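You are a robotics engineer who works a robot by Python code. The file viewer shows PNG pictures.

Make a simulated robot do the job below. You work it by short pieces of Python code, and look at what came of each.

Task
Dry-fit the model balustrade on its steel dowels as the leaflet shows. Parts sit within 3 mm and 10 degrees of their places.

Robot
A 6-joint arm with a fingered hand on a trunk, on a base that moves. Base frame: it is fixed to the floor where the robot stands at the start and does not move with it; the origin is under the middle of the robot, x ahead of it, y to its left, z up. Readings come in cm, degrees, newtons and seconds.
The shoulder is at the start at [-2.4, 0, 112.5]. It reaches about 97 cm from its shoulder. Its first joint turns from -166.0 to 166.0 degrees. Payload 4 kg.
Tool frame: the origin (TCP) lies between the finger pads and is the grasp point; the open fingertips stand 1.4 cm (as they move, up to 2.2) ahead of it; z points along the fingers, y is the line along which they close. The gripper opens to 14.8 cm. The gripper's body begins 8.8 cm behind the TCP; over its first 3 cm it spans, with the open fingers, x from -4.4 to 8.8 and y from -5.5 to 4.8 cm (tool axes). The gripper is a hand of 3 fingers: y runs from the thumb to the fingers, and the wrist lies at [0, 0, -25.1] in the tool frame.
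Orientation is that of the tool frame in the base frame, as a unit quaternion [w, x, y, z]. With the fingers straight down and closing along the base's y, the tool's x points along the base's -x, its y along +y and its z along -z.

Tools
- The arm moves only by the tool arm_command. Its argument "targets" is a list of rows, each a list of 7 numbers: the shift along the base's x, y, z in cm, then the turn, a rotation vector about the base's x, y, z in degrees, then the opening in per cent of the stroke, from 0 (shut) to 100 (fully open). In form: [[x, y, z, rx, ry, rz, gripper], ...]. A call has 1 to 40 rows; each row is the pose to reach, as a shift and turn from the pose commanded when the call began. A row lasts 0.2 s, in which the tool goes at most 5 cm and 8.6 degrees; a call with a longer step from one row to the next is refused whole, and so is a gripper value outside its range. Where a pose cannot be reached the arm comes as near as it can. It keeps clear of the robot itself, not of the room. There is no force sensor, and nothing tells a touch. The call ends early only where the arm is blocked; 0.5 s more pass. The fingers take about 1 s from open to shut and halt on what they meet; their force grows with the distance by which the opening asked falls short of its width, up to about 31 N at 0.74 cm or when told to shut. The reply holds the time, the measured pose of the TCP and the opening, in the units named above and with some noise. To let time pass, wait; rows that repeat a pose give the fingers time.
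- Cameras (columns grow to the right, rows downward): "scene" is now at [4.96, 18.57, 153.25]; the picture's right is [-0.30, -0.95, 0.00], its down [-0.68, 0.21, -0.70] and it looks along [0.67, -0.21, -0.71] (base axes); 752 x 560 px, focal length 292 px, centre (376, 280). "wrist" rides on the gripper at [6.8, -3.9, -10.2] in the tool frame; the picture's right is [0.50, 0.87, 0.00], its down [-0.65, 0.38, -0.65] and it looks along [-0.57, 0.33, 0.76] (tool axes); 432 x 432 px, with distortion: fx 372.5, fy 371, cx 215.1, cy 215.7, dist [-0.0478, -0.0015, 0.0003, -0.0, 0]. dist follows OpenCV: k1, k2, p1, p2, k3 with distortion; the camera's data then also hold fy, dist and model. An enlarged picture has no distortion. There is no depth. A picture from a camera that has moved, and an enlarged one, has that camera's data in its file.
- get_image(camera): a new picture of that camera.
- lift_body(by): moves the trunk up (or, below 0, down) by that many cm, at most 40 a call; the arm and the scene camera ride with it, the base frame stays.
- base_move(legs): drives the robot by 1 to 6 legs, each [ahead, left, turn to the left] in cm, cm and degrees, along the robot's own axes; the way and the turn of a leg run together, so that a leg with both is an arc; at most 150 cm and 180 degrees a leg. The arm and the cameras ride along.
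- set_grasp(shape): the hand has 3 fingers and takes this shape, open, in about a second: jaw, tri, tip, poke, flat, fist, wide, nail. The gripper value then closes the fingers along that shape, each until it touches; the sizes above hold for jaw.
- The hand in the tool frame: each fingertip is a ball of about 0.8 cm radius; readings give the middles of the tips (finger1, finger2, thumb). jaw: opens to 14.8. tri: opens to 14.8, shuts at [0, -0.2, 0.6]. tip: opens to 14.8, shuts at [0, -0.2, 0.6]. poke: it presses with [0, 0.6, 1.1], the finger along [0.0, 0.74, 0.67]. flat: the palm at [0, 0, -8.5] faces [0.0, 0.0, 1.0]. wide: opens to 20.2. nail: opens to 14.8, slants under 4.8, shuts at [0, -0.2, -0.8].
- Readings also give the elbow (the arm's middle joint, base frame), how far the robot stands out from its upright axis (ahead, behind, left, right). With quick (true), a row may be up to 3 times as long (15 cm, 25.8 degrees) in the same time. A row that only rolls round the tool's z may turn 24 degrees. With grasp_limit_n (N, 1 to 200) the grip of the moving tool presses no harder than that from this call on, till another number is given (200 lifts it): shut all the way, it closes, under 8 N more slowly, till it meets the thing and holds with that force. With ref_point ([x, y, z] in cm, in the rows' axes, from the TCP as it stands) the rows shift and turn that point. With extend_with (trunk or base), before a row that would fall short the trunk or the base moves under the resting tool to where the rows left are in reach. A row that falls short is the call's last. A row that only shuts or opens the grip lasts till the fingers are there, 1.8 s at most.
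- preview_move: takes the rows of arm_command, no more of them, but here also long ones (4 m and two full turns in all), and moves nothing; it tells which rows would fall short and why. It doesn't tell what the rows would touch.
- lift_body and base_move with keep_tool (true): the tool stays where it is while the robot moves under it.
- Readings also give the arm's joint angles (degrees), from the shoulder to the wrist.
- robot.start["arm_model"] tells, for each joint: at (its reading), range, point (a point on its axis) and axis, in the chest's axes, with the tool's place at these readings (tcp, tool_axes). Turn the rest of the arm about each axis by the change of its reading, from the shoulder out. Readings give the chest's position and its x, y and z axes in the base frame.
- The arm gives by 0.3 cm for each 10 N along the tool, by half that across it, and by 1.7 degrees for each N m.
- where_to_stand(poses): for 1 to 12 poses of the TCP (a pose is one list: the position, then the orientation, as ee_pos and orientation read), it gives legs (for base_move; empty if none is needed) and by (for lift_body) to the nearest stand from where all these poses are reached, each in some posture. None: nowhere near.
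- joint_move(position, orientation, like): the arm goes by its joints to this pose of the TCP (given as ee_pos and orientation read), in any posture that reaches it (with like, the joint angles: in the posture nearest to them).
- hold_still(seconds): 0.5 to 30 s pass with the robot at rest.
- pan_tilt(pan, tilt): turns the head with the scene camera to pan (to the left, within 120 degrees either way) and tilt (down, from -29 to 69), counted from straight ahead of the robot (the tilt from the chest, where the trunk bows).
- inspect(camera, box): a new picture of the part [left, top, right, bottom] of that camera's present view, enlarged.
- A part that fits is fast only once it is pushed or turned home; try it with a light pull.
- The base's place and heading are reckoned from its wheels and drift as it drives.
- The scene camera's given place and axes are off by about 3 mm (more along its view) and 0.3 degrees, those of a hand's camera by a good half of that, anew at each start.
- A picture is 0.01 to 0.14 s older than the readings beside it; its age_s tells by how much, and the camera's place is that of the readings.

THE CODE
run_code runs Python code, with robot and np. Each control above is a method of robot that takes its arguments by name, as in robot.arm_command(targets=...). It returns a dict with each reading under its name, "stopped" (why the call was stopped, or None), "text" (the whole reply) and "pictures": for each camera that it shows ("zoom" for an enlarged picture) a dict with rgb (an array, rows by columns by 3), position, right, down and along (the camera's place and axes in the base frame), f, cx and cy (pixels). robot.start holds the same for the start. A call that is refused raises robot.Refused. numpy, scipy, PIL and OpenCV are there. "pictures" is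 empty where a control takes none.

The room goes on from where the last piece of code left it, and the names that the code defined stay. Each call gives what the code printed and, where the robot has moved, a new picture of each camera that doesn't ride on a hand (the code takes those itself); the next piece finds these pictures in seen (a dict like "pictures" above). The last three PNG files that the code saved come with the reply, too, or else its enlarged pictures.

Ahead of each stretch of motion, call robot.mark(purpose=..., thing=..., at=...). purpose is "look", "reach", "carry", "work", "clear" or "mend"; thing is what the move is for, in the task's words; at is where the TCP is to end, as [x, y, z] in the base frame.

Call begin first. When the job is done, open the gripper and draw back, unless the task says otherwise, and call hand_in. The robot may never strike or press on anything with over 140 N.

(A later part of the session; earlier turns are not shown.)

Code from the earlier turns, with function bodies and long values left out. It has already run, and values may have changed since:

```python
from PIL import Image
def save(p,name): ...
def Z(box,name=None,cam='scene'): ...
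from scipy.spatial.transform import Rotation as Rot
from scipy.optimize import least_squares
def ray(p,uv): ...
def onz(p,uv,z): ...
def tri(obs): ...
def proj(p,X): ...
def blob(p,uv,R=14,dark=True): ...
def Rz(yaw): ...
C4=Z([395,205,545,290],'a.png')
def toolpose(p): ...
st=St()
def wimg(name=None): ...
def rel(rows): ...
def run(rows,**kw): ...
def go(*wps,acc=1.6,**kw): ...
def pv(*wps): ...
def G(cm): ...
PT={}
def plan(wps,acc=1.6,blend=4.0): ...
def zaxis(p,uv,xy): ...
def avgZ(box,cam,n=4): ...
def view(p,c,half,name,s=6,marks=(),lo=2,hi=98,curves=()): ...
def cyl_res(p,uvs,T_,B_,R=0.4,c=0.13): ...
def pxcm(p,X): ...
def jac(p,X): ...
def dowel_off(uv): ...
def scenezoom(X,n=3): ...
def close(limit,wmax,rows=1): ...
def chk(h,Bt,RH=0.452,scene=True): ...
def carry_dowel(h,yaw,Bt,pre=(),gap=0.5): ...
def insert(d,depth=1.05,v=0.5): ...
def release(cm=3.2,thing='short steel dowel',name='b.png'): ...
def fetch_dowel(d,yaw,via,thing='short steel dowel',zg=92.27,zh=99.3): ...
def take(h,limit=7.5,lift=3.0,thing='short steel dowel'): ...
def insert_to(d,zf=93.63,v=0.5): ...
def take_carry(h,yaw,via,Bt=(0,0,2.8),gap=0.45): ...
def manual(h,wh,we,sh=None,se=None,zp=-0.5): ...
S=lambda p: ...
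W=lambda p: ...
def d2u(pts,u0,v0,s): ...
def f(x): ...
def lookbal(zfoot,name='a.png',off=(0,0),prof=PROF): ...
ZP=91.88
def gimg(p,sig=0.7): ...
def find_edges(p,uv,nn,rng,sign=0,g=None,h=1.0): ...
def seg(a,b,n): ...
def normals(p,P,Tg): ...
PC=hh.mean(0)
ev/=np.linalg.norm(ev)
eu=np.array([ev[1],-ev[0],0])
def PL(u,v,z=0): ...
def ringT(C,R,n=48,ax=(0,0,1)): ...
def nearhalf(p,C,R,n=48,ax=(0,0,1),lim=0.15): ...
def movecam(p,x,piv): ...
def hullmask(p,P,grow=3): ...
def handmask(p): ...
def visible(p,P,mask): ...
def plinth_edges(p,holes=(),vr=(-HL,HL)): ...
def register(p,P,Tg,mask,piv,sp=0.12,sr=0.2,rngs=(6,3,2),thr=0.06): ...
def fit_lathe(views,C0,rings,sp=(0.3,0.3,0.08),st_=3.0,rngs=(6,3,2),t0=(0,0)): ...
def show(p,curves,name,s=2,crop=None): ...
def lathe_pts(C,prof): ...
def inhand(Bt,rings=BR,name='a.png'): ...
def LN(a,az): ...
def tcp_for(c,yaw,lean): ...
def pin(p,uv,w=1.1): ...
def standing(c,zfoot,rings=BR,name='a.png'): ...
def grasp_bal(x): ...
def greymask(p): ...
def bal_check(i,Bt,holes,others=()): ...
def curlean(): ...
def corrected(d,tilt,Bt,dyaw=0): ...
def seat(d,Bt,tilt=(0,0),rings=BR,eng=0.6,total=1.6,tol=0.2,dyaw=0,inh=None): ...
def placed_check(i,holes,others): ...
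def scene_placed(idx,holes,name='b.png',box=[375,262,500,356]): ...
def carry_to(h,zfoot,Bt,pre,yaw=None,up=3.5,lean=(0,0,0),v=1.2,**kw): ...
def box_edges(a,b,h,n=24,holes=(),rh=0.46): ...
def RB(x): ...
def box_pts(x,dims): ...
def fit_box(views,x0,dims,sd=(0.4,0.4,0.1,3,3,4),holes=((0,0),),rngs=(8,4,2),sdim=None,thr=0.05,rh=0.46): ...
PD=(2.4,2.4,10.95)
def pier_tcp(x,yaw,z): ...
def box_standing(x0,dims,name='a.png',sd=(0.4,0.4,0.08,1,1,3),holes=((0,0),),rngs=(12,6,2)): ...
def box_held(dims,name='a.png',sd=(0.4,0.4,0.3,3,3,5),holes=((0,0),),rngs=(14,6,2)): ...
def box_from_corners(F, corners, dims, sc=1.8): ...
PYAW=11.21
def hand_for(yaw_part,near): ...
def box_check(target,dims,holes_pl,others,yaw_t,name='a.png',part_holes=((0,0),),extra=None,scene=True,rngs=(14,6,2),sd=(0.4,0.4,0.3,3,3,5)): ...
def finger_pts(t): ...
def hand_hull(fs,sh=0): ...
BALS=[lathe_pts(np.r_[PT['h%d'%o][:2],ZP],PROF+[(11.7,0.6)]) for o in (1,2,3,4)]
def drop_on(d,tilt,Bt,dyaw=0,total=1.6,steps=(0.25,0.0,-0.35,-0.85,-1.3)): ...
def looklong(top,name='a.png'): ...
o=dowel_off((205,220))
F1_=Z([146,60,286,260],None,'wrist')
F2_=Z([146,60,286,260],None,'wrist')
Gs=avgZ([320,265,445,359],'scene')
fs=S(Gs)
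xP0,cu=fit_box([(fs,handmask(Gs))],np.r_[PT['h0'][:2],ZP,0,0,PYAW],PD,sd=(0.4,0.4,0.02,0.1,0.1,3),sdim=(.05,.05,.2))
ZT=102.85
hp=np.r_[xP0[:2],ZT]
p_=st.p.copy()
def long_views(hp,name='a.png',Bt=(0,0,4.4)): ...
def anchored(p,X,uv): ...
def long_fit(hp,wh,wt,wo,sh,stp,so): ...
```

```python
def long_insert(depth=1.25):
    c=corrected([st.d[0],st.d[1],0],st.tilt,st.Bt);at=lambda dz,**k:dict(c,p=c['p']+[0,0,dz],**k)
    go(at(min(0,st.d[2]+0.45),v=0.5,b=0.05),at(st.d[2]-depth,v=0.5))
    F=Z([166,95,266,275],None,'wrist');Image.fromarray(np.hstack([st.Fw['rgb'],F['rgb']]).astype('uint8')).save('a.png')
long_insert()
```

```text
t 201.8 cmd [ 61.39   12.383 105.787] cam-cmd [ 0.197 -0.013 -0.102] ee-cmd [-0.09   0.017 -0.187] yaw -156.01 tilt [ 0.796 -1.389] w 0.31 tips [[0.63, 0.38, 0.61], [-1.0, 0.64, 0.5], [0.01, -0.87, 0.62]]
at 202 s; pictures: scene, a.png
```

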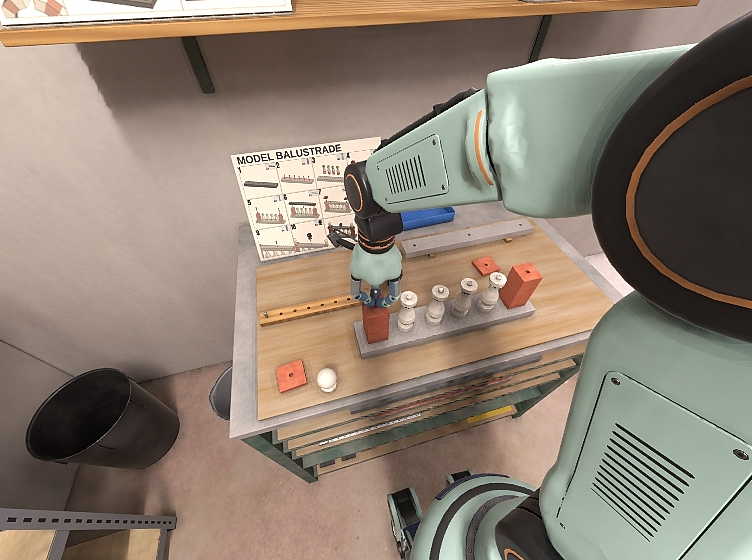

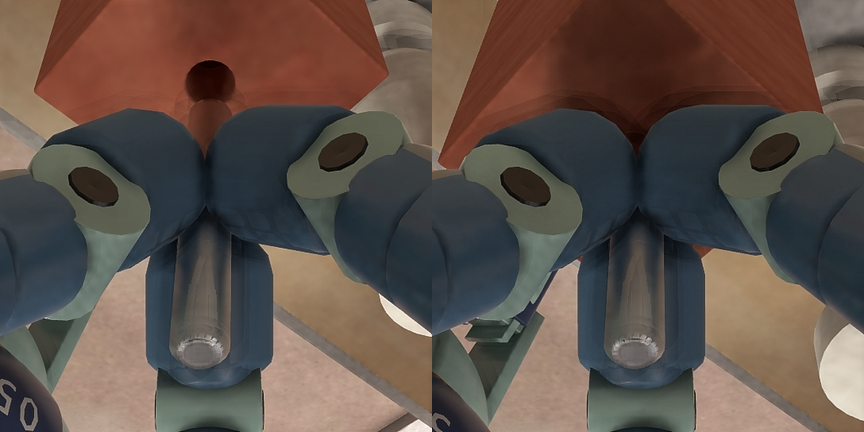

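```python
w=release(3.4,'long steel dowel');assert w>2.3
d=PT['d8'];p_=st.p.copy()
robot.mark(purpose='reach',thing='long steel dowel',at=[d[0],d[1],93.65])
go(dict(p=p_+[0,0,5.5],b=1.2,v=2.5),dict(p=(72,12,110),yaw=-146,b=3),dict(p=(d[0]-0.1,d[1]+0.02,103),b=2),dict(p=(d[0]-0.1,d[1]+0.02,98.0),v=2.2))
looklong(95.44)
Gs=avgZ([320,250,445,344],'scene');view(Gs,(334,270),72,'b.png',s=6);GL=Gs
```

```text
t 203.0 cmd [ 61.39   12.383 105.787] cam-cmd [ 0.19  -0.033 -0.073] ee-cmd [-0.09  -0.003 -0.157] yaw -156.01 tilt [ 0.779 -1.388] w 3.31 tips [[2.26, 1.27, 0.5], [-2.25, 1.26, 0.61], [-0.01, -2.55, 0.61]]
t 205.4 cmd [74.072 11.872 98.   ] cam-cmd [-0.08  -0.046 -0.082] ee-cmd [-0.062 -0.112 -0.11 ] yaw -146.26 tilt [ 0.068 -0.046] w 3.32 tips [[2.26, 1.27, 0.5], [-2.25, 1.26, 0.61], [-0.01, -2.55, 0.61]]
at 205 s; pictures: scene, a.png, b.png
```

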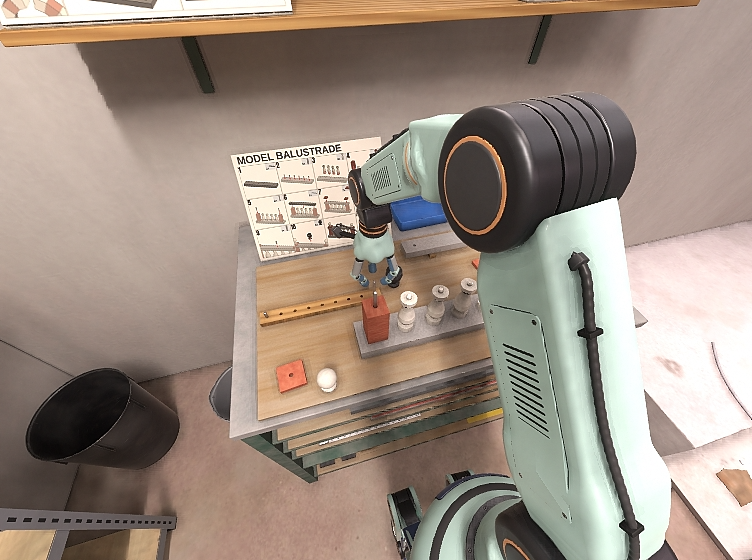

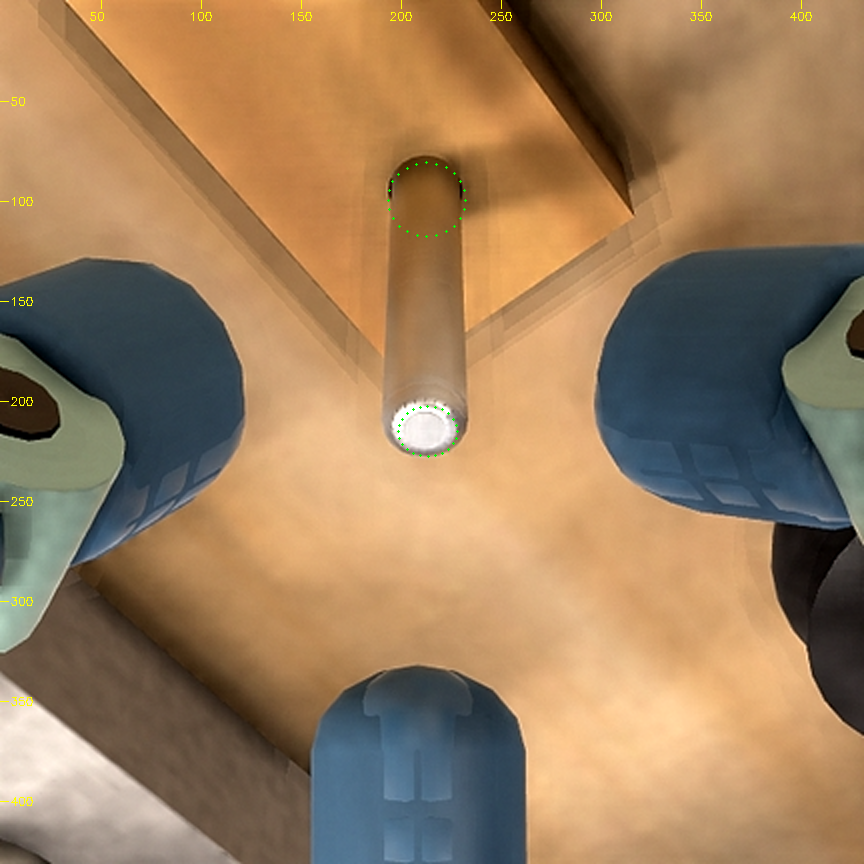

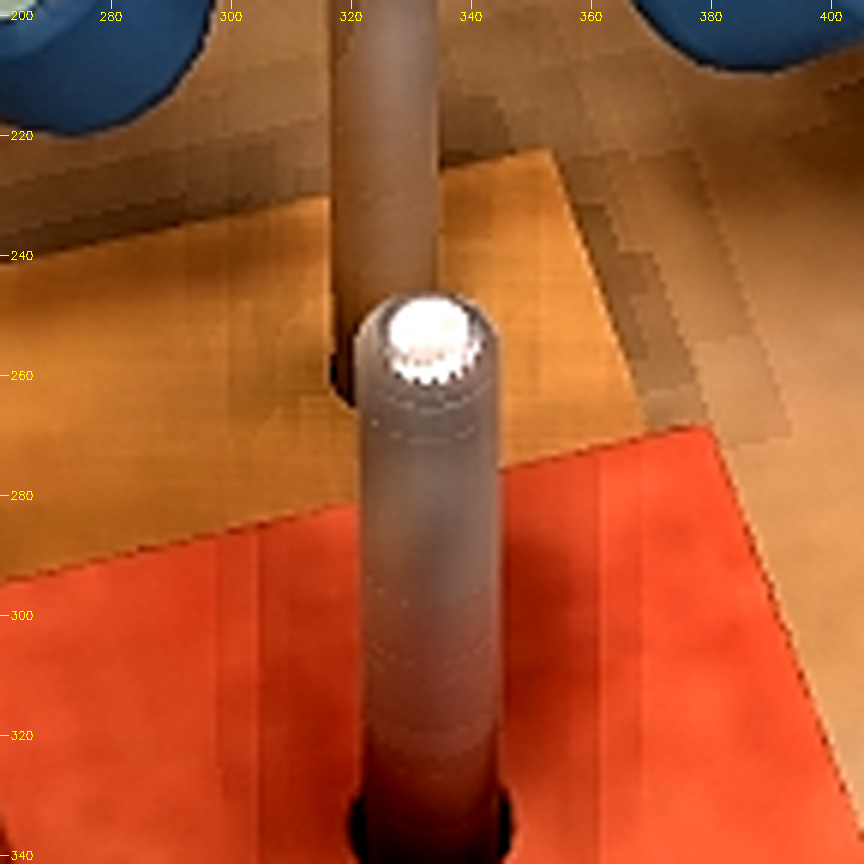

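```python
print('dowel top',zaxis(S(GL),(333,252),hp))
go(dict(p=np.r_[st.p[:2],93.65],v=1.6))
w=close(7.5,1.0,rows=9);assert w>0.1
hp5=np.r_[PT['h5'][:2]+[0.05,0.05],ZT];p_=st.p.copy()
robot.mark(purpose='carry',thing='long steel dowel',at=[hp5[0],hp5[1],106])
carry_to(hp5,ZT+0.5,np.array([0.0,0.05,4.15]),[dict(p=p_+[0,0,1.8],v=1.0,b=0.2),dict(p=p_+[0,-1,12],v=3.5,b=4),dict(p=(72,-13,110.5),b=5)],yaw=-146,up=2.5)
long_views(hp5)
```

```text
dowel top (np.float64(107.57467642849821), np.float64(0.028955323975284972))
t 206.7 cmd [74.072 11.872 93.65 ] cam-cmd [ 0.1    0.08  -0.092] ee-cmd [ 0.048  0.018 -0.07 ] yaw -146.26 tilt [ 0.121 -0.076] w 3.32 tips [[2.26, 1.27, 0.5], [-2.25, 1.26, 0.61], [-0.01, -2.55, 0.61]]
t 209.8 cmd [74.072 11.872 93.65 ] cam-cmd [ 0.114  0.081 -0.044] ee-cmd [ 0.058  0.018 -0.02 ] yaw -146.26 tilt [ 0.1   -0.084] w 0.31 tips [[0.86, 0.51, 0.61], [-0.8, 0.45, 0.63], [-0.01, -0.8, 0.54]]
t 213.3 cmd [ 68.358 -22.904 107.5  ] cam-cmd [-0.034 -0.145 -0.13 ] ee-cmd [ 0.072 -0.196 -0.2  ] yaw -146.19 tilt [ 0.098 -0.046] w 0.28 tips [[0.86, 0.51, 0.61], [-0.94, 0.54, 0.61], [-0.01, -0.8, 0.54]]
at 213 s; pictures: scene, a.png, b.png
```

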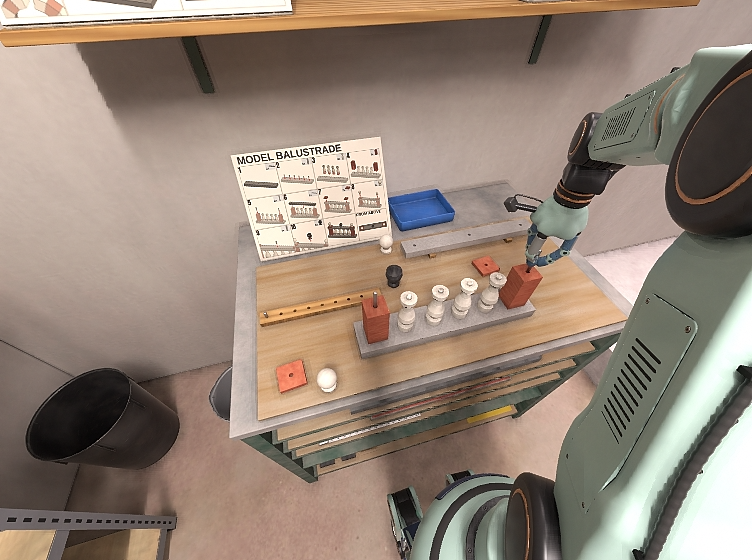

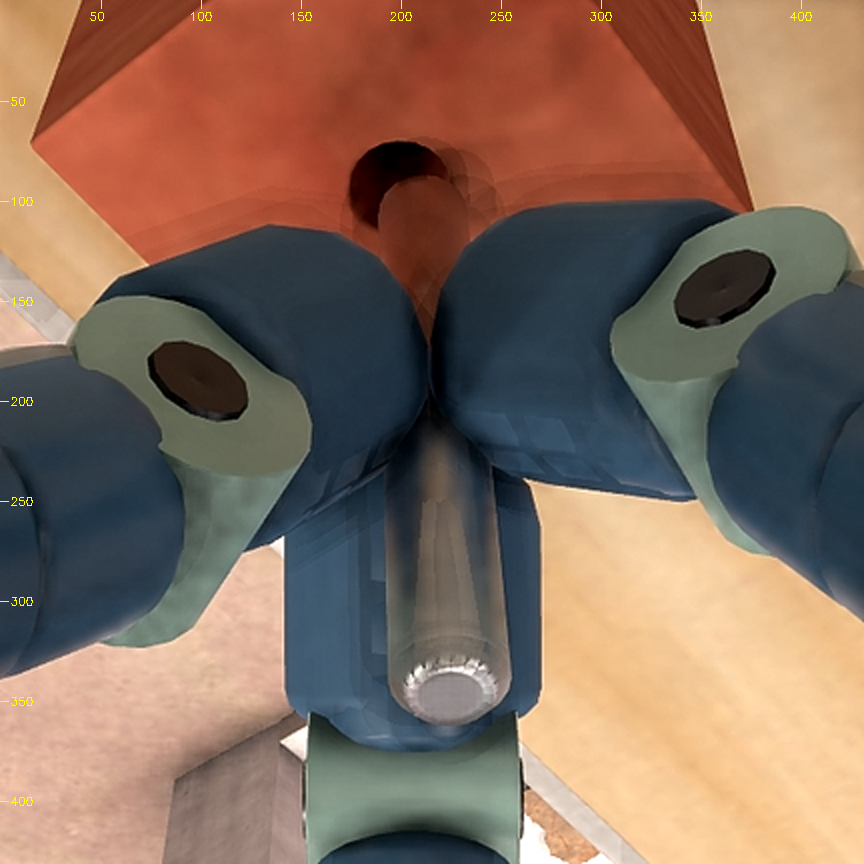

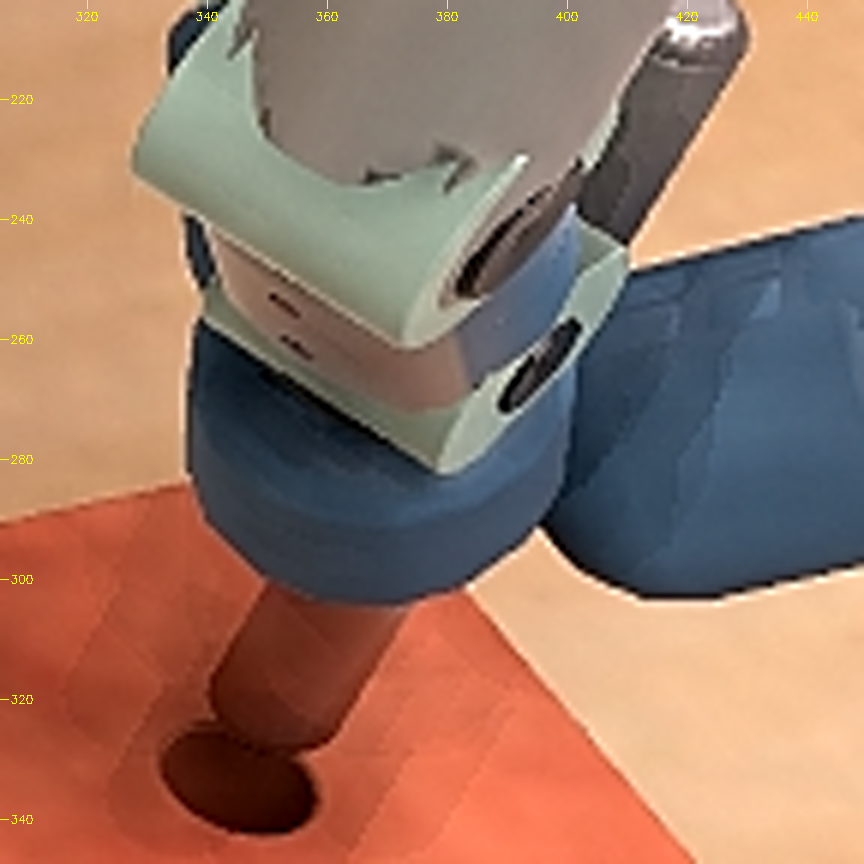

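```python
long_fit(hp5,(199,92),(224,348),[(211,87),(189,107),(197,91),(225,92),(233,107)],(345.5,333),(422,205),[(340.5,318),(343,325),(351,329),(359,328),(349.5,301),(373,304.5),(429,213)])
```

```text
cam shifts [ 0.294 -0.081 -0.037] [-0.002  0.044 -0.035]
res [-0.002 -0.002 -0.029 -0.02  -0.026 -0.016 -0.017 -0.024 -0.001  0.003  0.019  0.012  0.009  0.018 -0.034 -0.028] L 6.134533335007136 hole-end [-0.184  0.094 -0.383] tilt [ 1.145 -1.539] Bt [ 0.019 -0.067  4.101]
at 213 s; pictures: none, as the robot has not moved
```

```python
long_insert()
```

```text
t 214.8 cmd [ 68.093 -22.699 105.867] cam-cmd [ 0.218  0.097 -0.1  ] ee-cmd [ 0.137  0.059 -0.077] yaw -146.04 tilt [-1.196  1.339] w 0.26 tips [[0.86, 0.51, 0.61], [-0.83, 0.47, 0.57], [-0.01, -0.8, 0.54]]
at 215 s; pictures: scene, a.png
```

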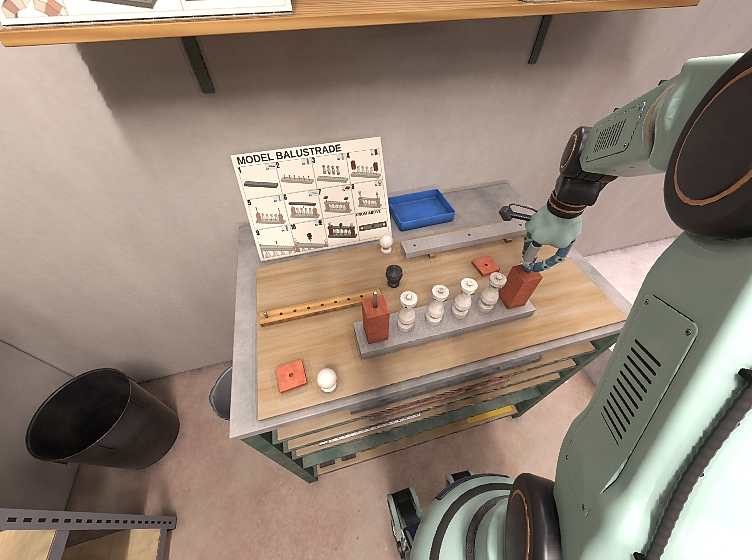

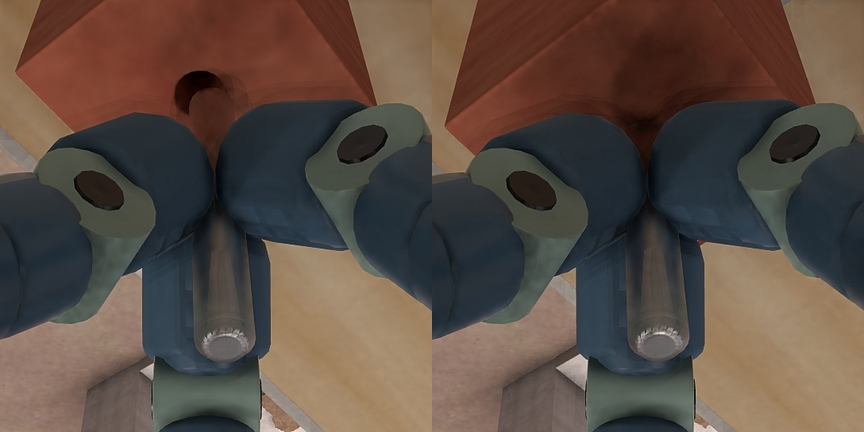

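```python
w=release(3.4,'long steel dowel');assert w>2.3
Fr=avgZ([166,95,266,275],'wrist',2);save(Fr,'b.png')
f4=S(C4);hb=[blob(C4,u)[0] for u in [(97,269),(372,215),(628,166)]]
for z in (92.2,92.3,92.4):
    X=np.array([onz(f4,u,z) for u in hb]);print(z,X[:,:2].ravel(),np.linalg.norm(X[0]-X[2]),np.linalg.norm(X[0]-X[1]))
print(np.linalg.norm(PT['h0']-PT['h5']))
R4=avgZ([395,205,545,290],'scene');save(R4,'a.png');print(blob(R4,(97,269))[0],blob(R4,(372,215))[0],hb)
```

```text
t 216.0 cmd [ 68.093 -22.699 105.867] cam-cmd [ 0.092  0.087 -0.055] ee-cmd [ 0.147  0.049 -0.027] yaw -146.25 tilt [-1.135  1.351] w 3.45 tips [[2.18, 1.31, 0.69], [-2.26, 1.24, 0.53], [-0.06, -2.49, 0.63]]
92.2 [ 90.173  -1.357  93.697 -19.08   97.223 -36.79 ] 36.12730710862869 18.070060698047477
92.3 [ 90.068  -1.331  93.586 -19.025  97.106 -36.705] 36.067725897426115 18.040259525774758
92.4 [ 89.963  -1.305  93.475 -18.97   96.989 -36.621] 36.0081446862235 18.01045835350202
36.063113506641834
[ 96.943 268.759] [371.304 215.557] [array([ 96.919, 268.526]), array([371.369, 215.36 ]), array([628.034, 165.578])]
at 216 s; pictures: scene, b.png, a.png
```

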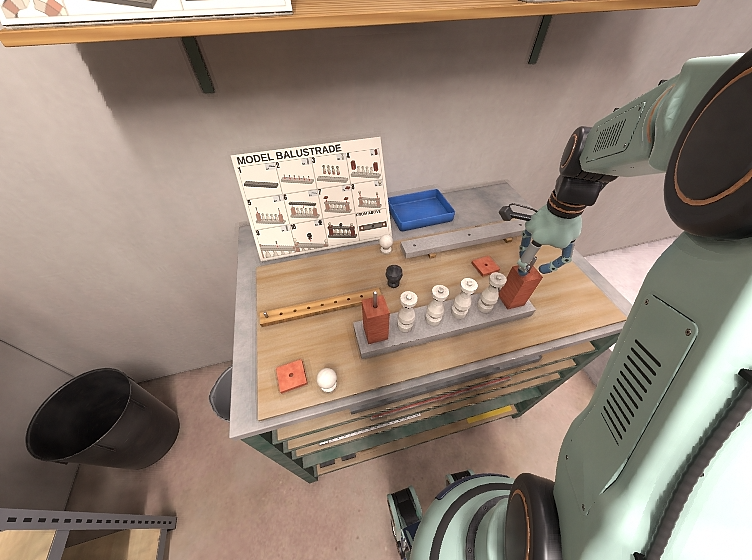

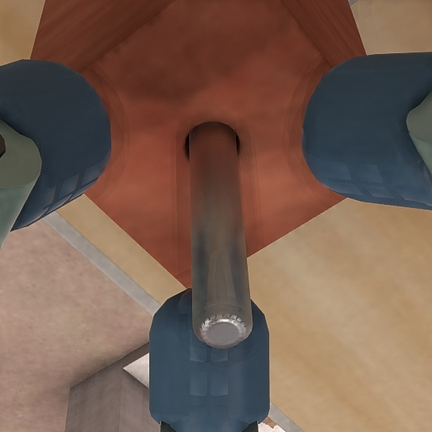

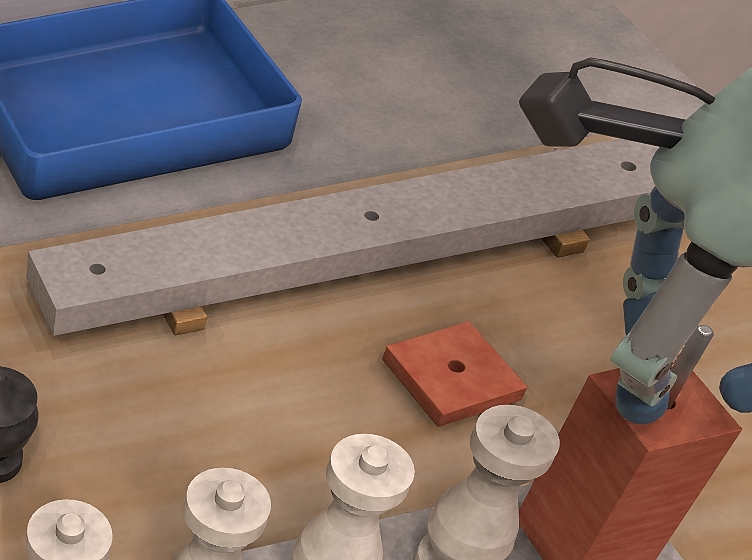

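```python
RHOLES=((18.03,0),(0,0),(-18.03,0))
xr,cu=fit_box([(f4,handmask(C4))],[93.58,-19.02,90.1,0,0,101.26],(21.5,2.5,2.2),sd=(0.3,0.3,0.2,0.01,0.01,1),sdim=(0.001,0.2,0.2),holes=RHOLES,rngs=(6,3,2));show(C4,cu,'a.png',s=1.5)
fs=S(C4)
print([ (onz(fs,u,92.3)-[93.586,-19.025,0])@ev for u in [(27,251),(56,307),(700,182),(654,133)]],[ (onz(fs,u,92.3)-[93.586,-19.025,0])@eu for u in [(27,251),(56,307),(700,182),(654,133)]])
print('tray corner',onz(fs,(300,97),91.3),onz(fs,(290,147),88.3),onz(fs,(35,199),88.3))
YRL=101.26-360;tR=np.array([93.586,-19.025,91.7])-1.0*eu;p_=st.p.copy()
wps=[dict(p=p_+[0,0,5.5],b=1.5,v=2.5),dict(p=(86,-21,105),yaw=-240,g=G(9),b=4),dict(p=tR+[0,0,5],yaw=YRL,g=G(10),b=2),dict(p=tR,v=1.5)]
pv(*wps)
pv(*(wps+[dict(p=tR+[-6,0,8]),dict(p=PC+[-1,-0.2,19.5]),dict(p=PC+[-1,-0.2,12.5],yaw=YRL-1.5)]))
rows=plan(wps+[dict(p=tR+[-6,0,8]),dict(p=PC+[-1,-0.2,19.5]),dict(p=PC+[-1,-0.2,12.5],yaw=YRL-1.5)]);print(len(rows))
```

```text
box [ 93.498 -18.976  90.199  -0.     -0.    101.256] dims [21.5    2.598  2.18 ] n 489 inl 487 rms 0.15
[np.float64(21.597131564349354), np.float64(21.46987729447853), np.float64(-21.493433542950537), np.float64(-21.54458634289285)] [np.float64(2.56783382549005), np.float64(-2.45985105318642), np.float64(-2.616131292246223), np.float64(2.487466412021037)]
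tray corner [107.008 -18.04   91.3  ] [105.426 -17.568  88.3  ] [101.272   0.722  88.3  ]
21 every row is in reach
30 every row is in reach
30
at 216 s; pictures: scene, a.png
```

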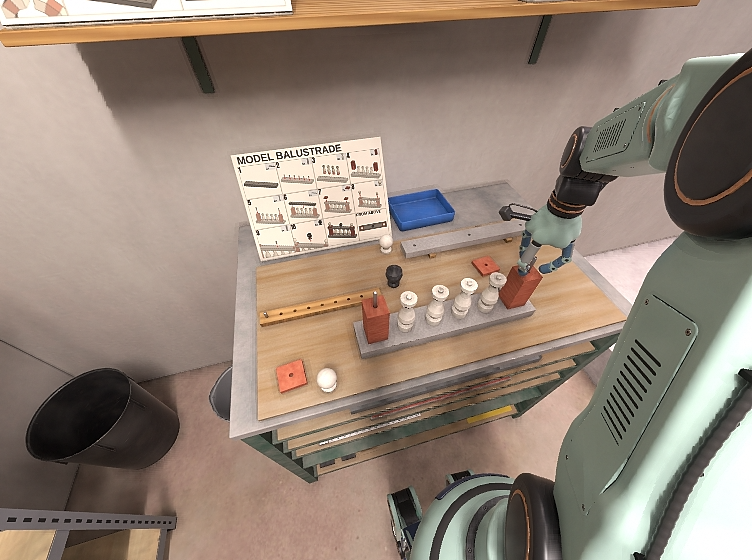

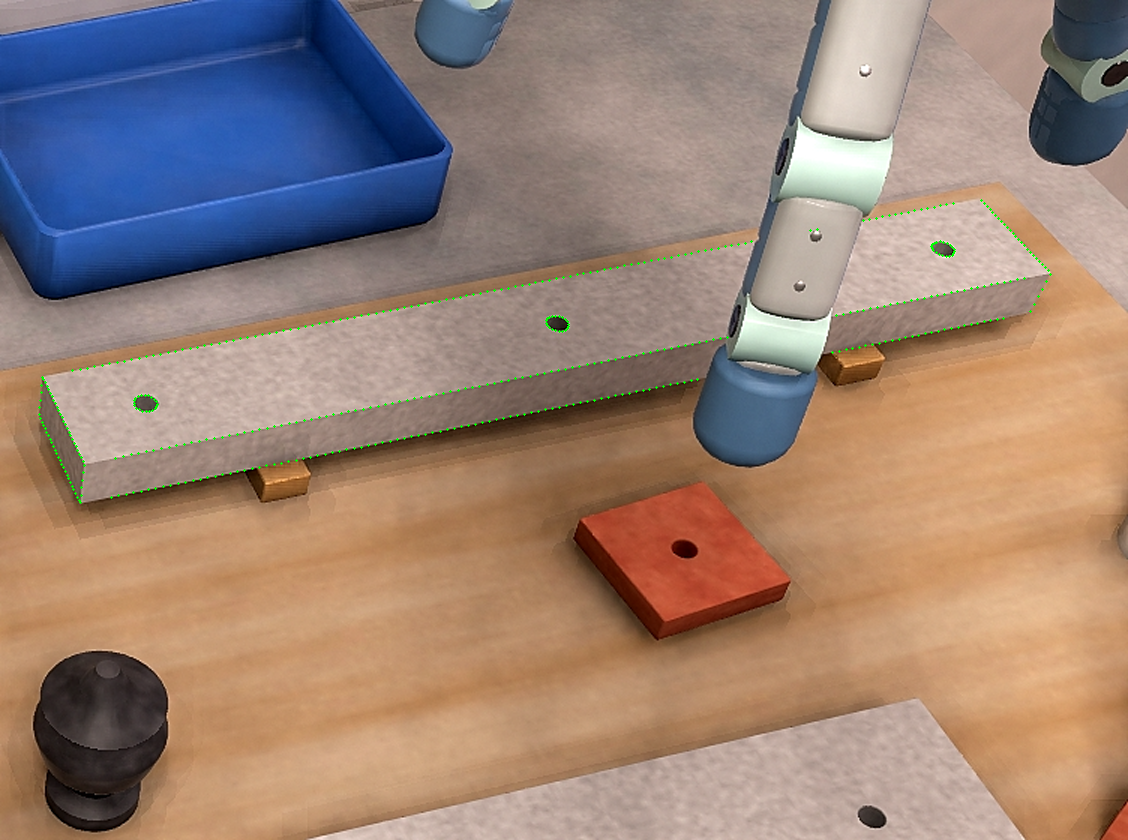

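```python
RD=(21.53,2.6,2.2);xr=np.array([93.586,-19.025,90.1,0,0,101.26])
tR=np.r_[xr[:2],91.75]-1.06*eu
wps=[dict(p=p_+[0,0,5.5],b=1.5,v=2.5),dict(p=(86,-21,104),yaw=-240,g=G(9),b=4),dict(p=tR+[0,0,5],yaw=YRL,g=G(10.2),b=2),dict(p=tR,v=1.5)]
robot.mark(purpose='reach',thing='rail',at=[float(v) for v in tR])
go(*wps,grasp_limit_n=200);print(st.r['joint angles'])
x=box_standing(xr,RD,holes=RHOLES,sd=(0.4,0.4,0.1,0.3,0.3,1.5))
```

```text
t 220.6 cmd [ 92.546 -19.231  91.75 ] cam-cmd [-0.044 -0.099 -0.224] ee-cmd [-0.146 -0.229 -0.16 ] yaw 101.50 tilt [-0.109  0.039] w 9.94 tips [[5.01, 2.91, 0.58], [-5.08, 2.78, 0.58], [0.0, -5.92, 0.59]]
[21.5, 64.0, 0.0, 32.5, 3.0, 76.4, 156.5]
box [ 93.558 -18.965  90.013   0.142   0.213 101.334] dims [21.53  2.6   2.2 ] n 194 inl 191 rms 0.30
in tool [-0.148 -1.105  1.515] yaw diff 0.07
at 221 s; pictures: scene, a.png
```

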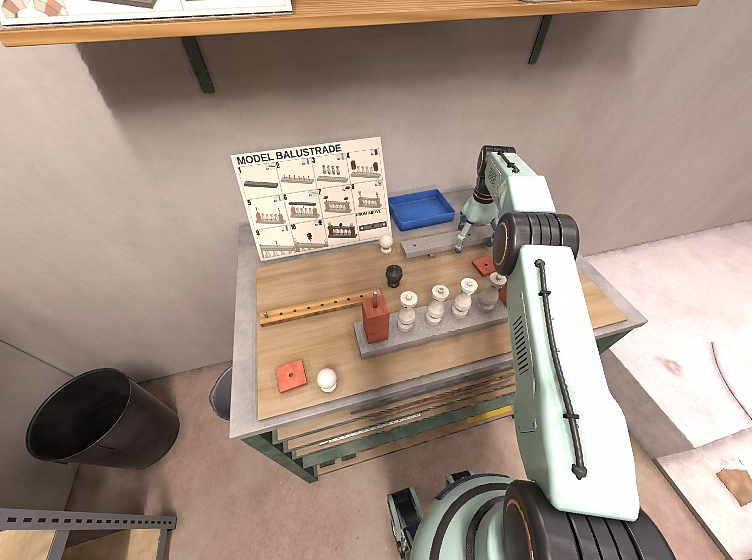

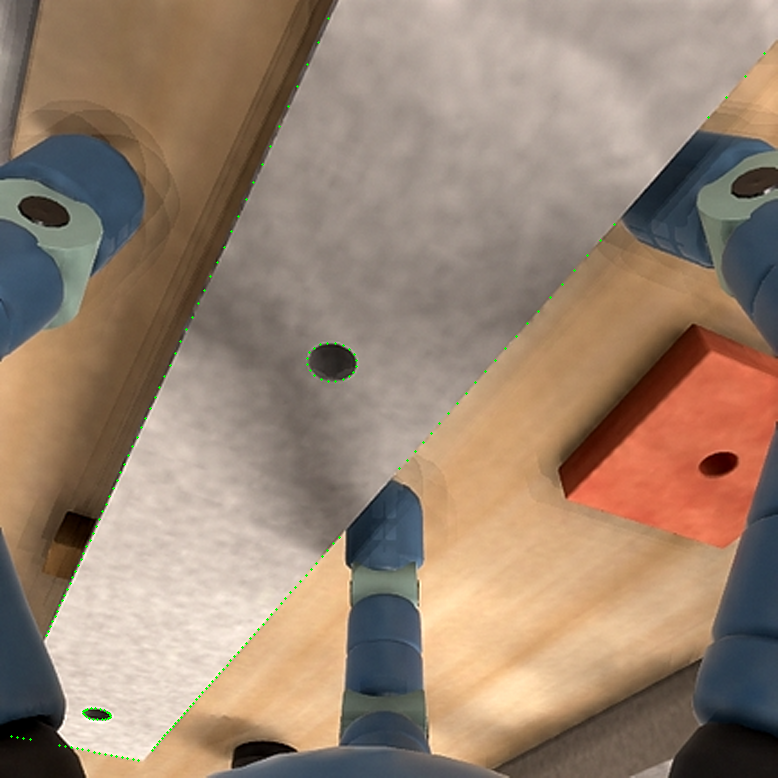

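```python
w=close(7.5,7.6,rows=10)
x2=box_standing(x,RD,holes=RHOLES,sd=(0.4,0.4,0.1,0.5,0.5,1.5));print(x2-x)
```

```text
t 224.3 cmd [ 92.546 -19.231  91.75 ] cam-cmd [-0.152 -0.052 -0.189] ee-cmd [-0.226 -0.089 -0.32 ] yaw 101.43 tilt [-0.08  -0.078] w 6.39 tips [[2.6, 2.0, 0.49], [-3.18, 1.91, 0.49], [-0.06, -4.29, 0.65]]
box [ 93.571 -18.84   90.137   0.223   0.078 101.323] dims [21.53  2.6   2.2 ] n 179 inl 176 rms 0.21
in tool [-0.2   -1.239  1.426] yaw diff 0.06
[ 0.013  0.126  0.124  0.08  -0.135 -0.011]
at 224 s; pictures: scene, a.png
```

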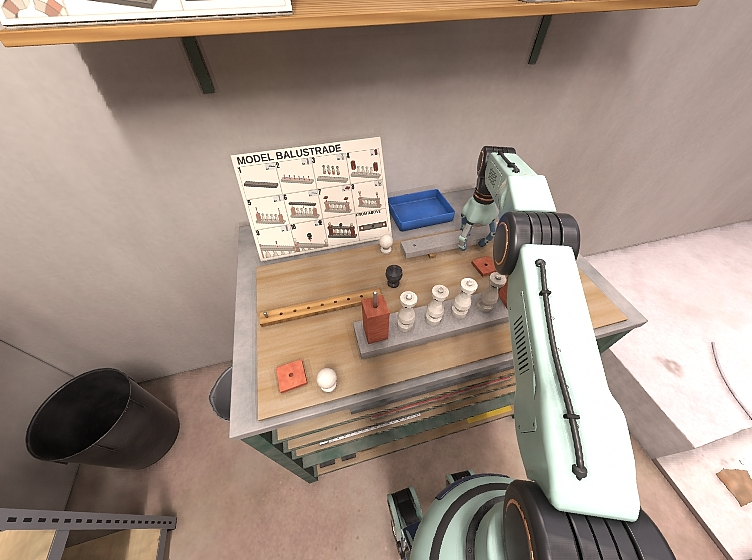

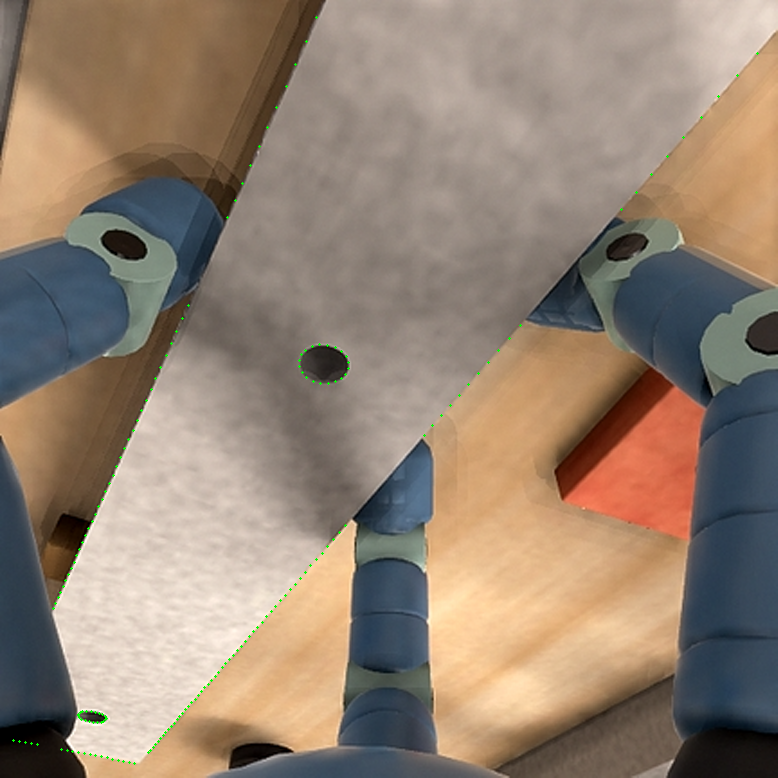

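```python
robot.mark(purpose='carry',thing='rail',at=[float(v) for v in PC+[-1.1,-0.2,12.5]])
row=np.r_[st.p,st.yaw,G(5.5),0,0,0]
run(np.array([row]*3),grasp_limit_n=200)
x3=box_standing(x2,RD,holes=RHOLES,sd=(0.6,0.6,0.2,1,1,2),rngs=(20,8,3),name='b.png');print(x3-x2)
go(dict(p=st.p+[0,0,1.5],v=0.8))
x4=box_held(RD,holes=RHOLES,rngs=(20,8,3),sd=(0.6,0.6,0.4,3,3,3))
```

```text
t 225.6 cmd [ 92.546 -19.231  91.75 ] cam-cmd [-0.191 -0.023 -0.166] ee-cmd [-0.266 -0.059 -0.3  ] yaw 101.43 tilt [-0.033 -0.072] w 6.11 tips [[1.87, 1.78, 0.43], [-2.83, 1.76, 0.39], [-0.02, -4.35, 0.63]]
box [ 93.654 -18.789  90.113   0.402   0.104 100.939] dims [21.53  2.6   2.2 ] n 170 inl 166 rms 0.24
in tool [-0.197 -1.364  1.472] yaw diff -0.32
[ 0.084  0.051 -0.024  0.179  0.026 -0.384]
t 226.7 cmd [ 92.546 -19.231  93.25 ] cam-cmd [-0.027 -0.016 -0.07 ] ee-cmd [0.064 0.021 0.05 ] yaw 101.48 tilt [0.143 0.031] w 6.05 tips [[1.92, 1.53, 0.42], [-2.52, 1.64, 0.42], [-0.05, -4.6, 0.58]]
box [ 94.07  -18.744  91.566   1.816   0.066 101.739] dims [21.53  2.6   2.2 ] n 165 inl 152 rms 0.20
in tool [-0.184 -1.624  1.609] yaw diff 0.48
at 227 s; pictures: scene, b.png, a.png
```

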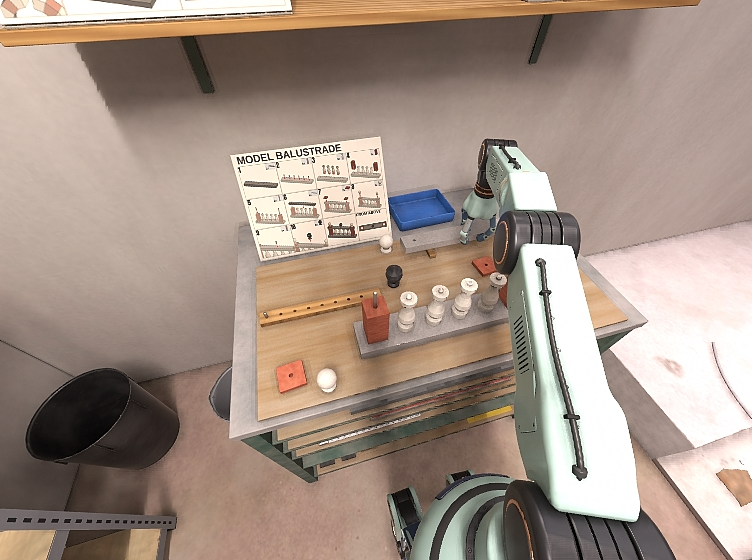

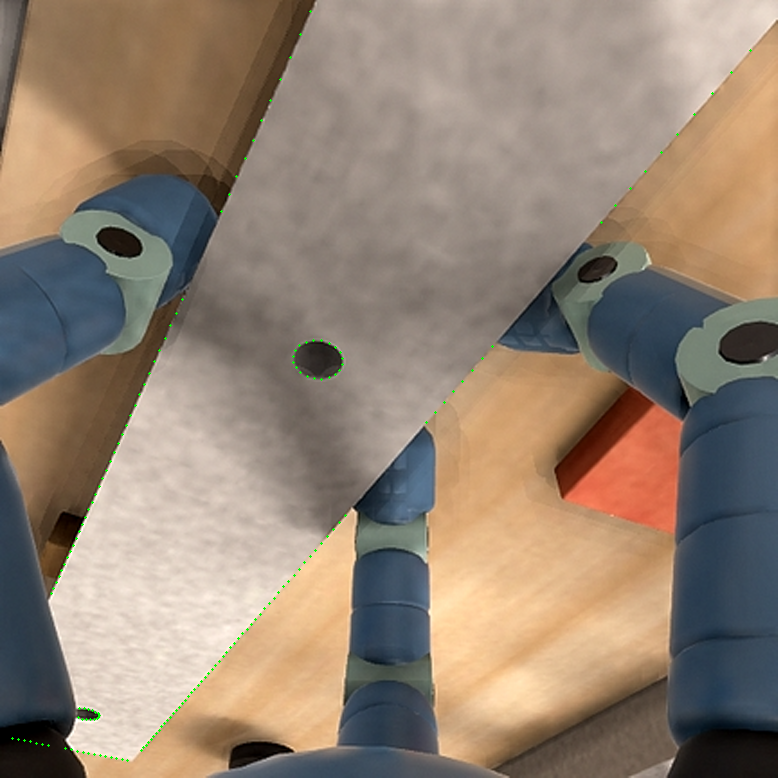

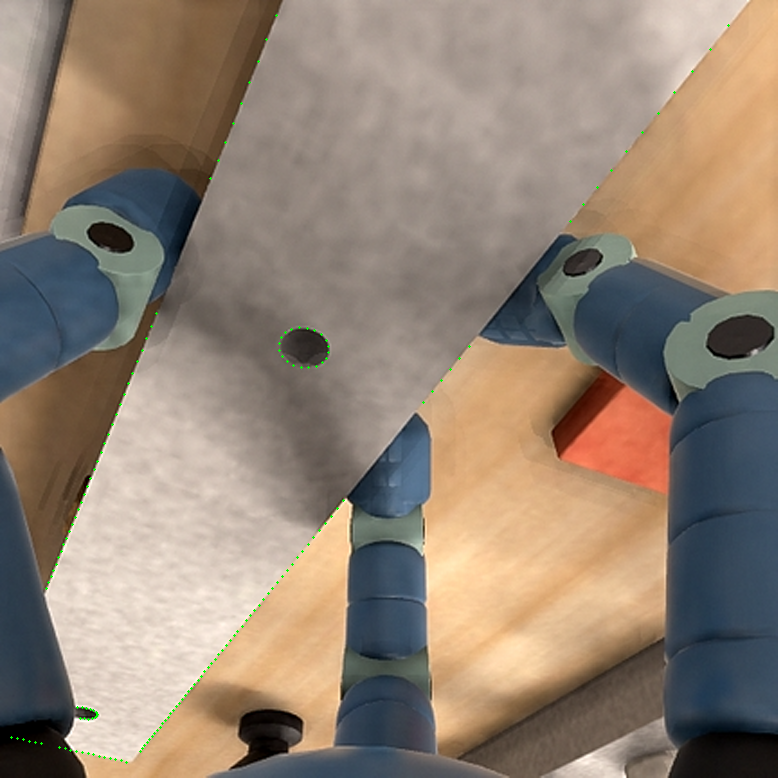

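```python
B0=st.Bt.copy();r=robot.hold_still(seconds=1.5);st.r=r;st.pm,st.Rm=toolpose(wimg());print(r['t'],r['fingertips'],r['width'])
x5=box_held(RD,holes=RHOLES,rngs=(20,8,3),sd=(0.6,0.6,0.4,3,3,3));print(st.Bt-B0,x5-x4)
```

```text
228.2 [[1.92, 1.53, 0.42], [-2.53, 1.44, 0.44], [-0.05, -4.6, 0.58]] 6.05
box [ 94.193 -18.711  91.445   1.756   0.21  101.722] dims [21.53  2.6   2.2 ] n 163 inl 153 rms 0.20
in tool [-0.183 -1.635  1.617] yaw diff 0.46
[ 0.001 -0.011  0.008] [ 0.123  0.033 -0.122 -0.06   0.145 -0.017]
at 228 s; pictures: scene, a.png
```

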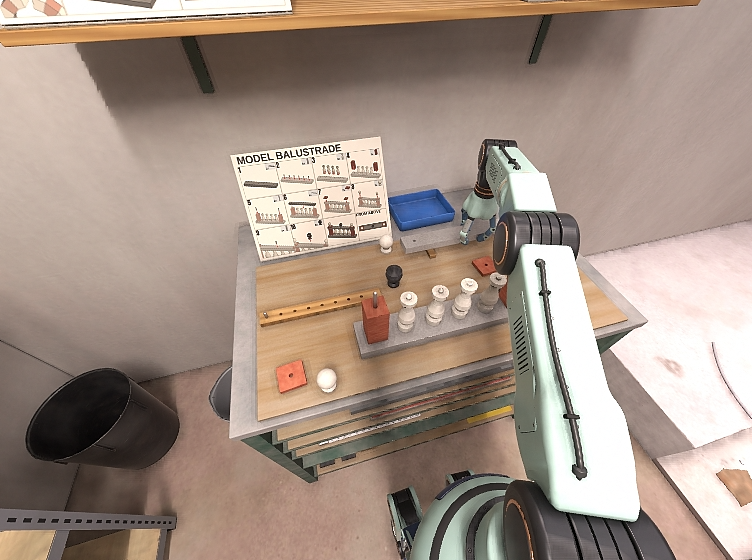

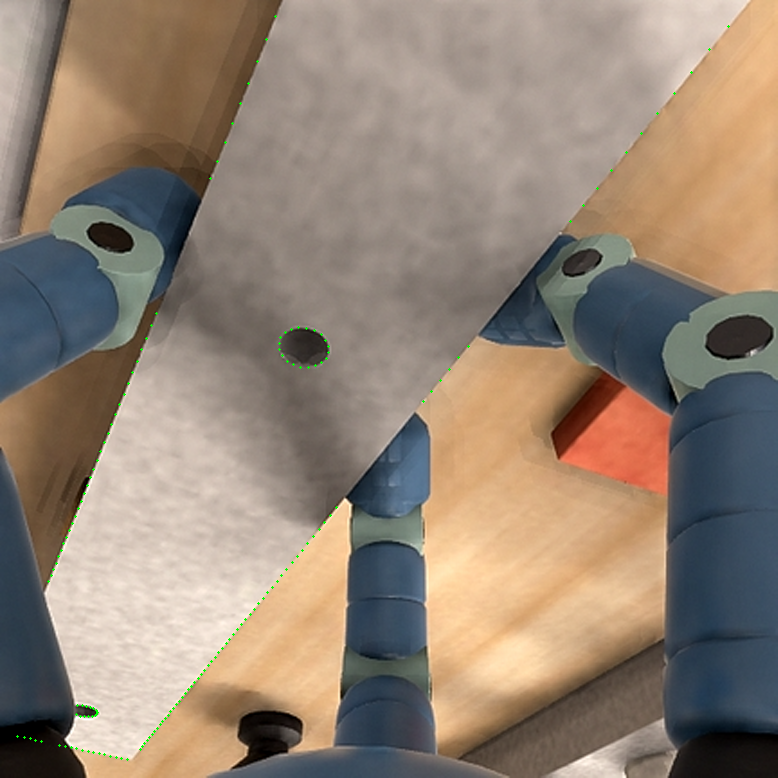

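```python
fs=S(R4)
xP5,cu=fit_box([(fs,handmask(R4)|hullmask(fs,BALS[3],3))],np.r_[PT['h5'][:2],ZP,0,0,PYAW],(2.4,2.4,10.97),sd=(0.4,0.4,0.02,0.1,0.1,3),holes=());show(R4,cu,'a.png',s=3,crop=(500,290,752,560));print(xP5[:2]-PT['h5'][:2])
hp5=np.r_[xP5[:2],ZT]
view(R4,(690,360),50,'b.png',s=8);view(Fr,(216,236),130,'c.png',s=3)
print(proj(fs,hp5),proj(fs,hp5+[0,0,4.7]))
```

```text
box [ 68.437 -23.005  91.865  -0.098  -0.074  11.025] dims [ 2.4   2.4  10.97] n 149 inl 143 rms 0.29
[0.081 0.01 ]
[663.902 400.756] [706.73  328.174]
at 228 s; pictures: a.png, b.png, c.png
```

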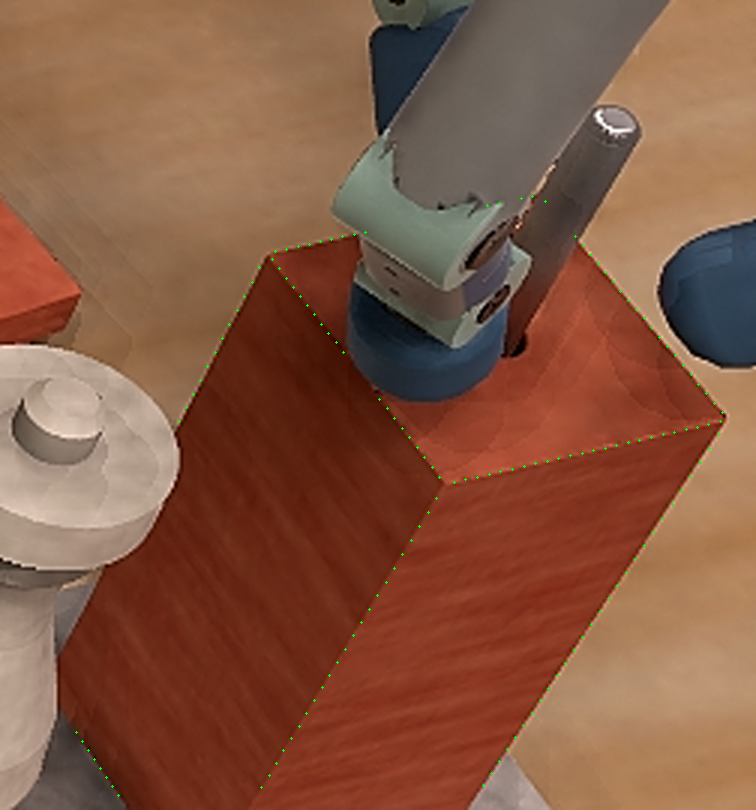

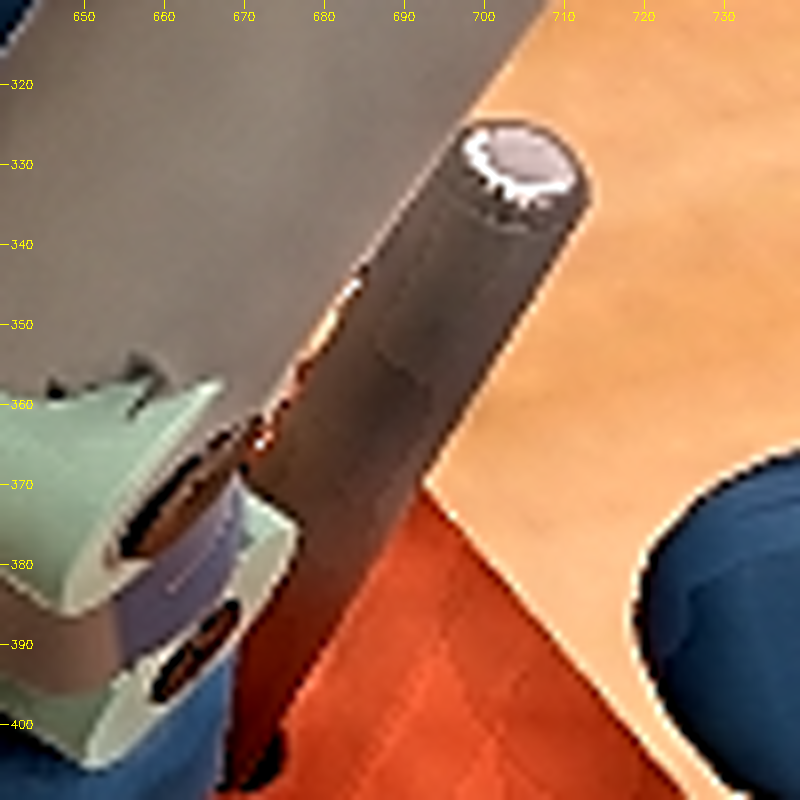

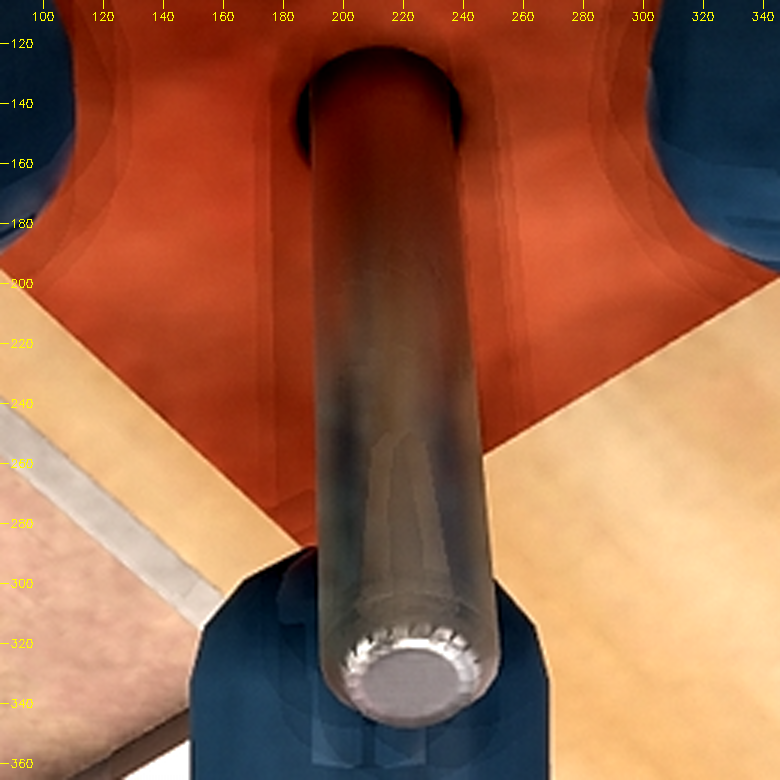

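```python
tipR,e=tri([(anchored(W(Fr),hp5,(211.5,144.5)),(223,333)),(S(R4),(705.3,329))]);print(tipR,e,tipR-hp5)
tipL=onz(S(GL),(333,252),tipR[2]);print(tipL,tipL-hp,np.linalg.norm(tipL-tipR))
ZD=107.55;tipL=np.r_[(tipL[:2]+hp[:2])/2,ZD];tipR[2]=ZD
TC=(tipL+tipR)/2;TY=np.degrees(np.arctan2(*(tipL-tipR)[1::-1]));print(TC,TY)
y,l=hand_for(TY,YRL);print(y,l)
Rf=Rot.from_rotvec(l,degrees=True)*Rz(y);tg=TC+[0,0,1.3]-Rf.apply(st.Bt);print(tg)
p_=st.p.copy()
wps=[dict(p=p_-3*eu+[0,0,3],v=2.0,b=2,lean=l*0.3),dict(p=p_-11*eu+2*ev+[0,0,12.5],v=3.2,b=4,lean=l),dict(p=tg+9*eu-8*ev+[0,0,2.5],yaw=y,lean=l,v=3.2,b=4),dict(p=tg+[0,0,2],lean=l,v=3.0,b=1.5),dict(p=tg,lean=l,v=1.0)]
rows=plan(wps,acc=0.8);print(len(rows),robot.preview_move(targets=rel(rows))['text'].split('\n')[0])
print(np.c_[(rows[:,:3]-PC)@eu,(rows[:,:3]-PC)@ev,rows[:,2]])
```

```text
[ 68.463 -22.986 107.481] [0.0018224746694338195, 0.0018224746694080237] [0.026 0.019 4.631]
[ 61.387  12.295 107.481] [ 0.071 -0.033  4.631] 35.98393839642289
[ 64.907  -5.337 107.55 ] 101.38976097576752
-258.8233068612151 [ 0.186 -1.54   0.002]
[ 63.296  -5.839 110.423]
18 every row is in reach
[[ 24.162 -19.022  93.557]
 [ 23.311 -19.022  94.408]
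 [ 21.93  -18.984  95.817]
 [ 20.121 -18.685  97.851]
 [ 18.125 -18.186 100.221]
 [ 16.129 -17.687 102.591]
 [ 14.18  -16.873 104.904]
 [ 12.413 -15.352 106.993]
 [ 10.889 -13.282 108.79 ]
 [  9.407 -11.134 110.536]
 [  7.754  -8.959 111.997]
 [  5.753  -6.811 112.699]
 [  3.576  -4.815 112.711]
 [  1.384  -2.867 112.59 ]
 [ -0.444  -1.242 112.488]
 [ -1.547  -0.262 111.87 ]
 [ -1.619  -0.198 110.857]
 [ -1.619  -0.198 110.423]]
at 228 s; pictures: scene
```

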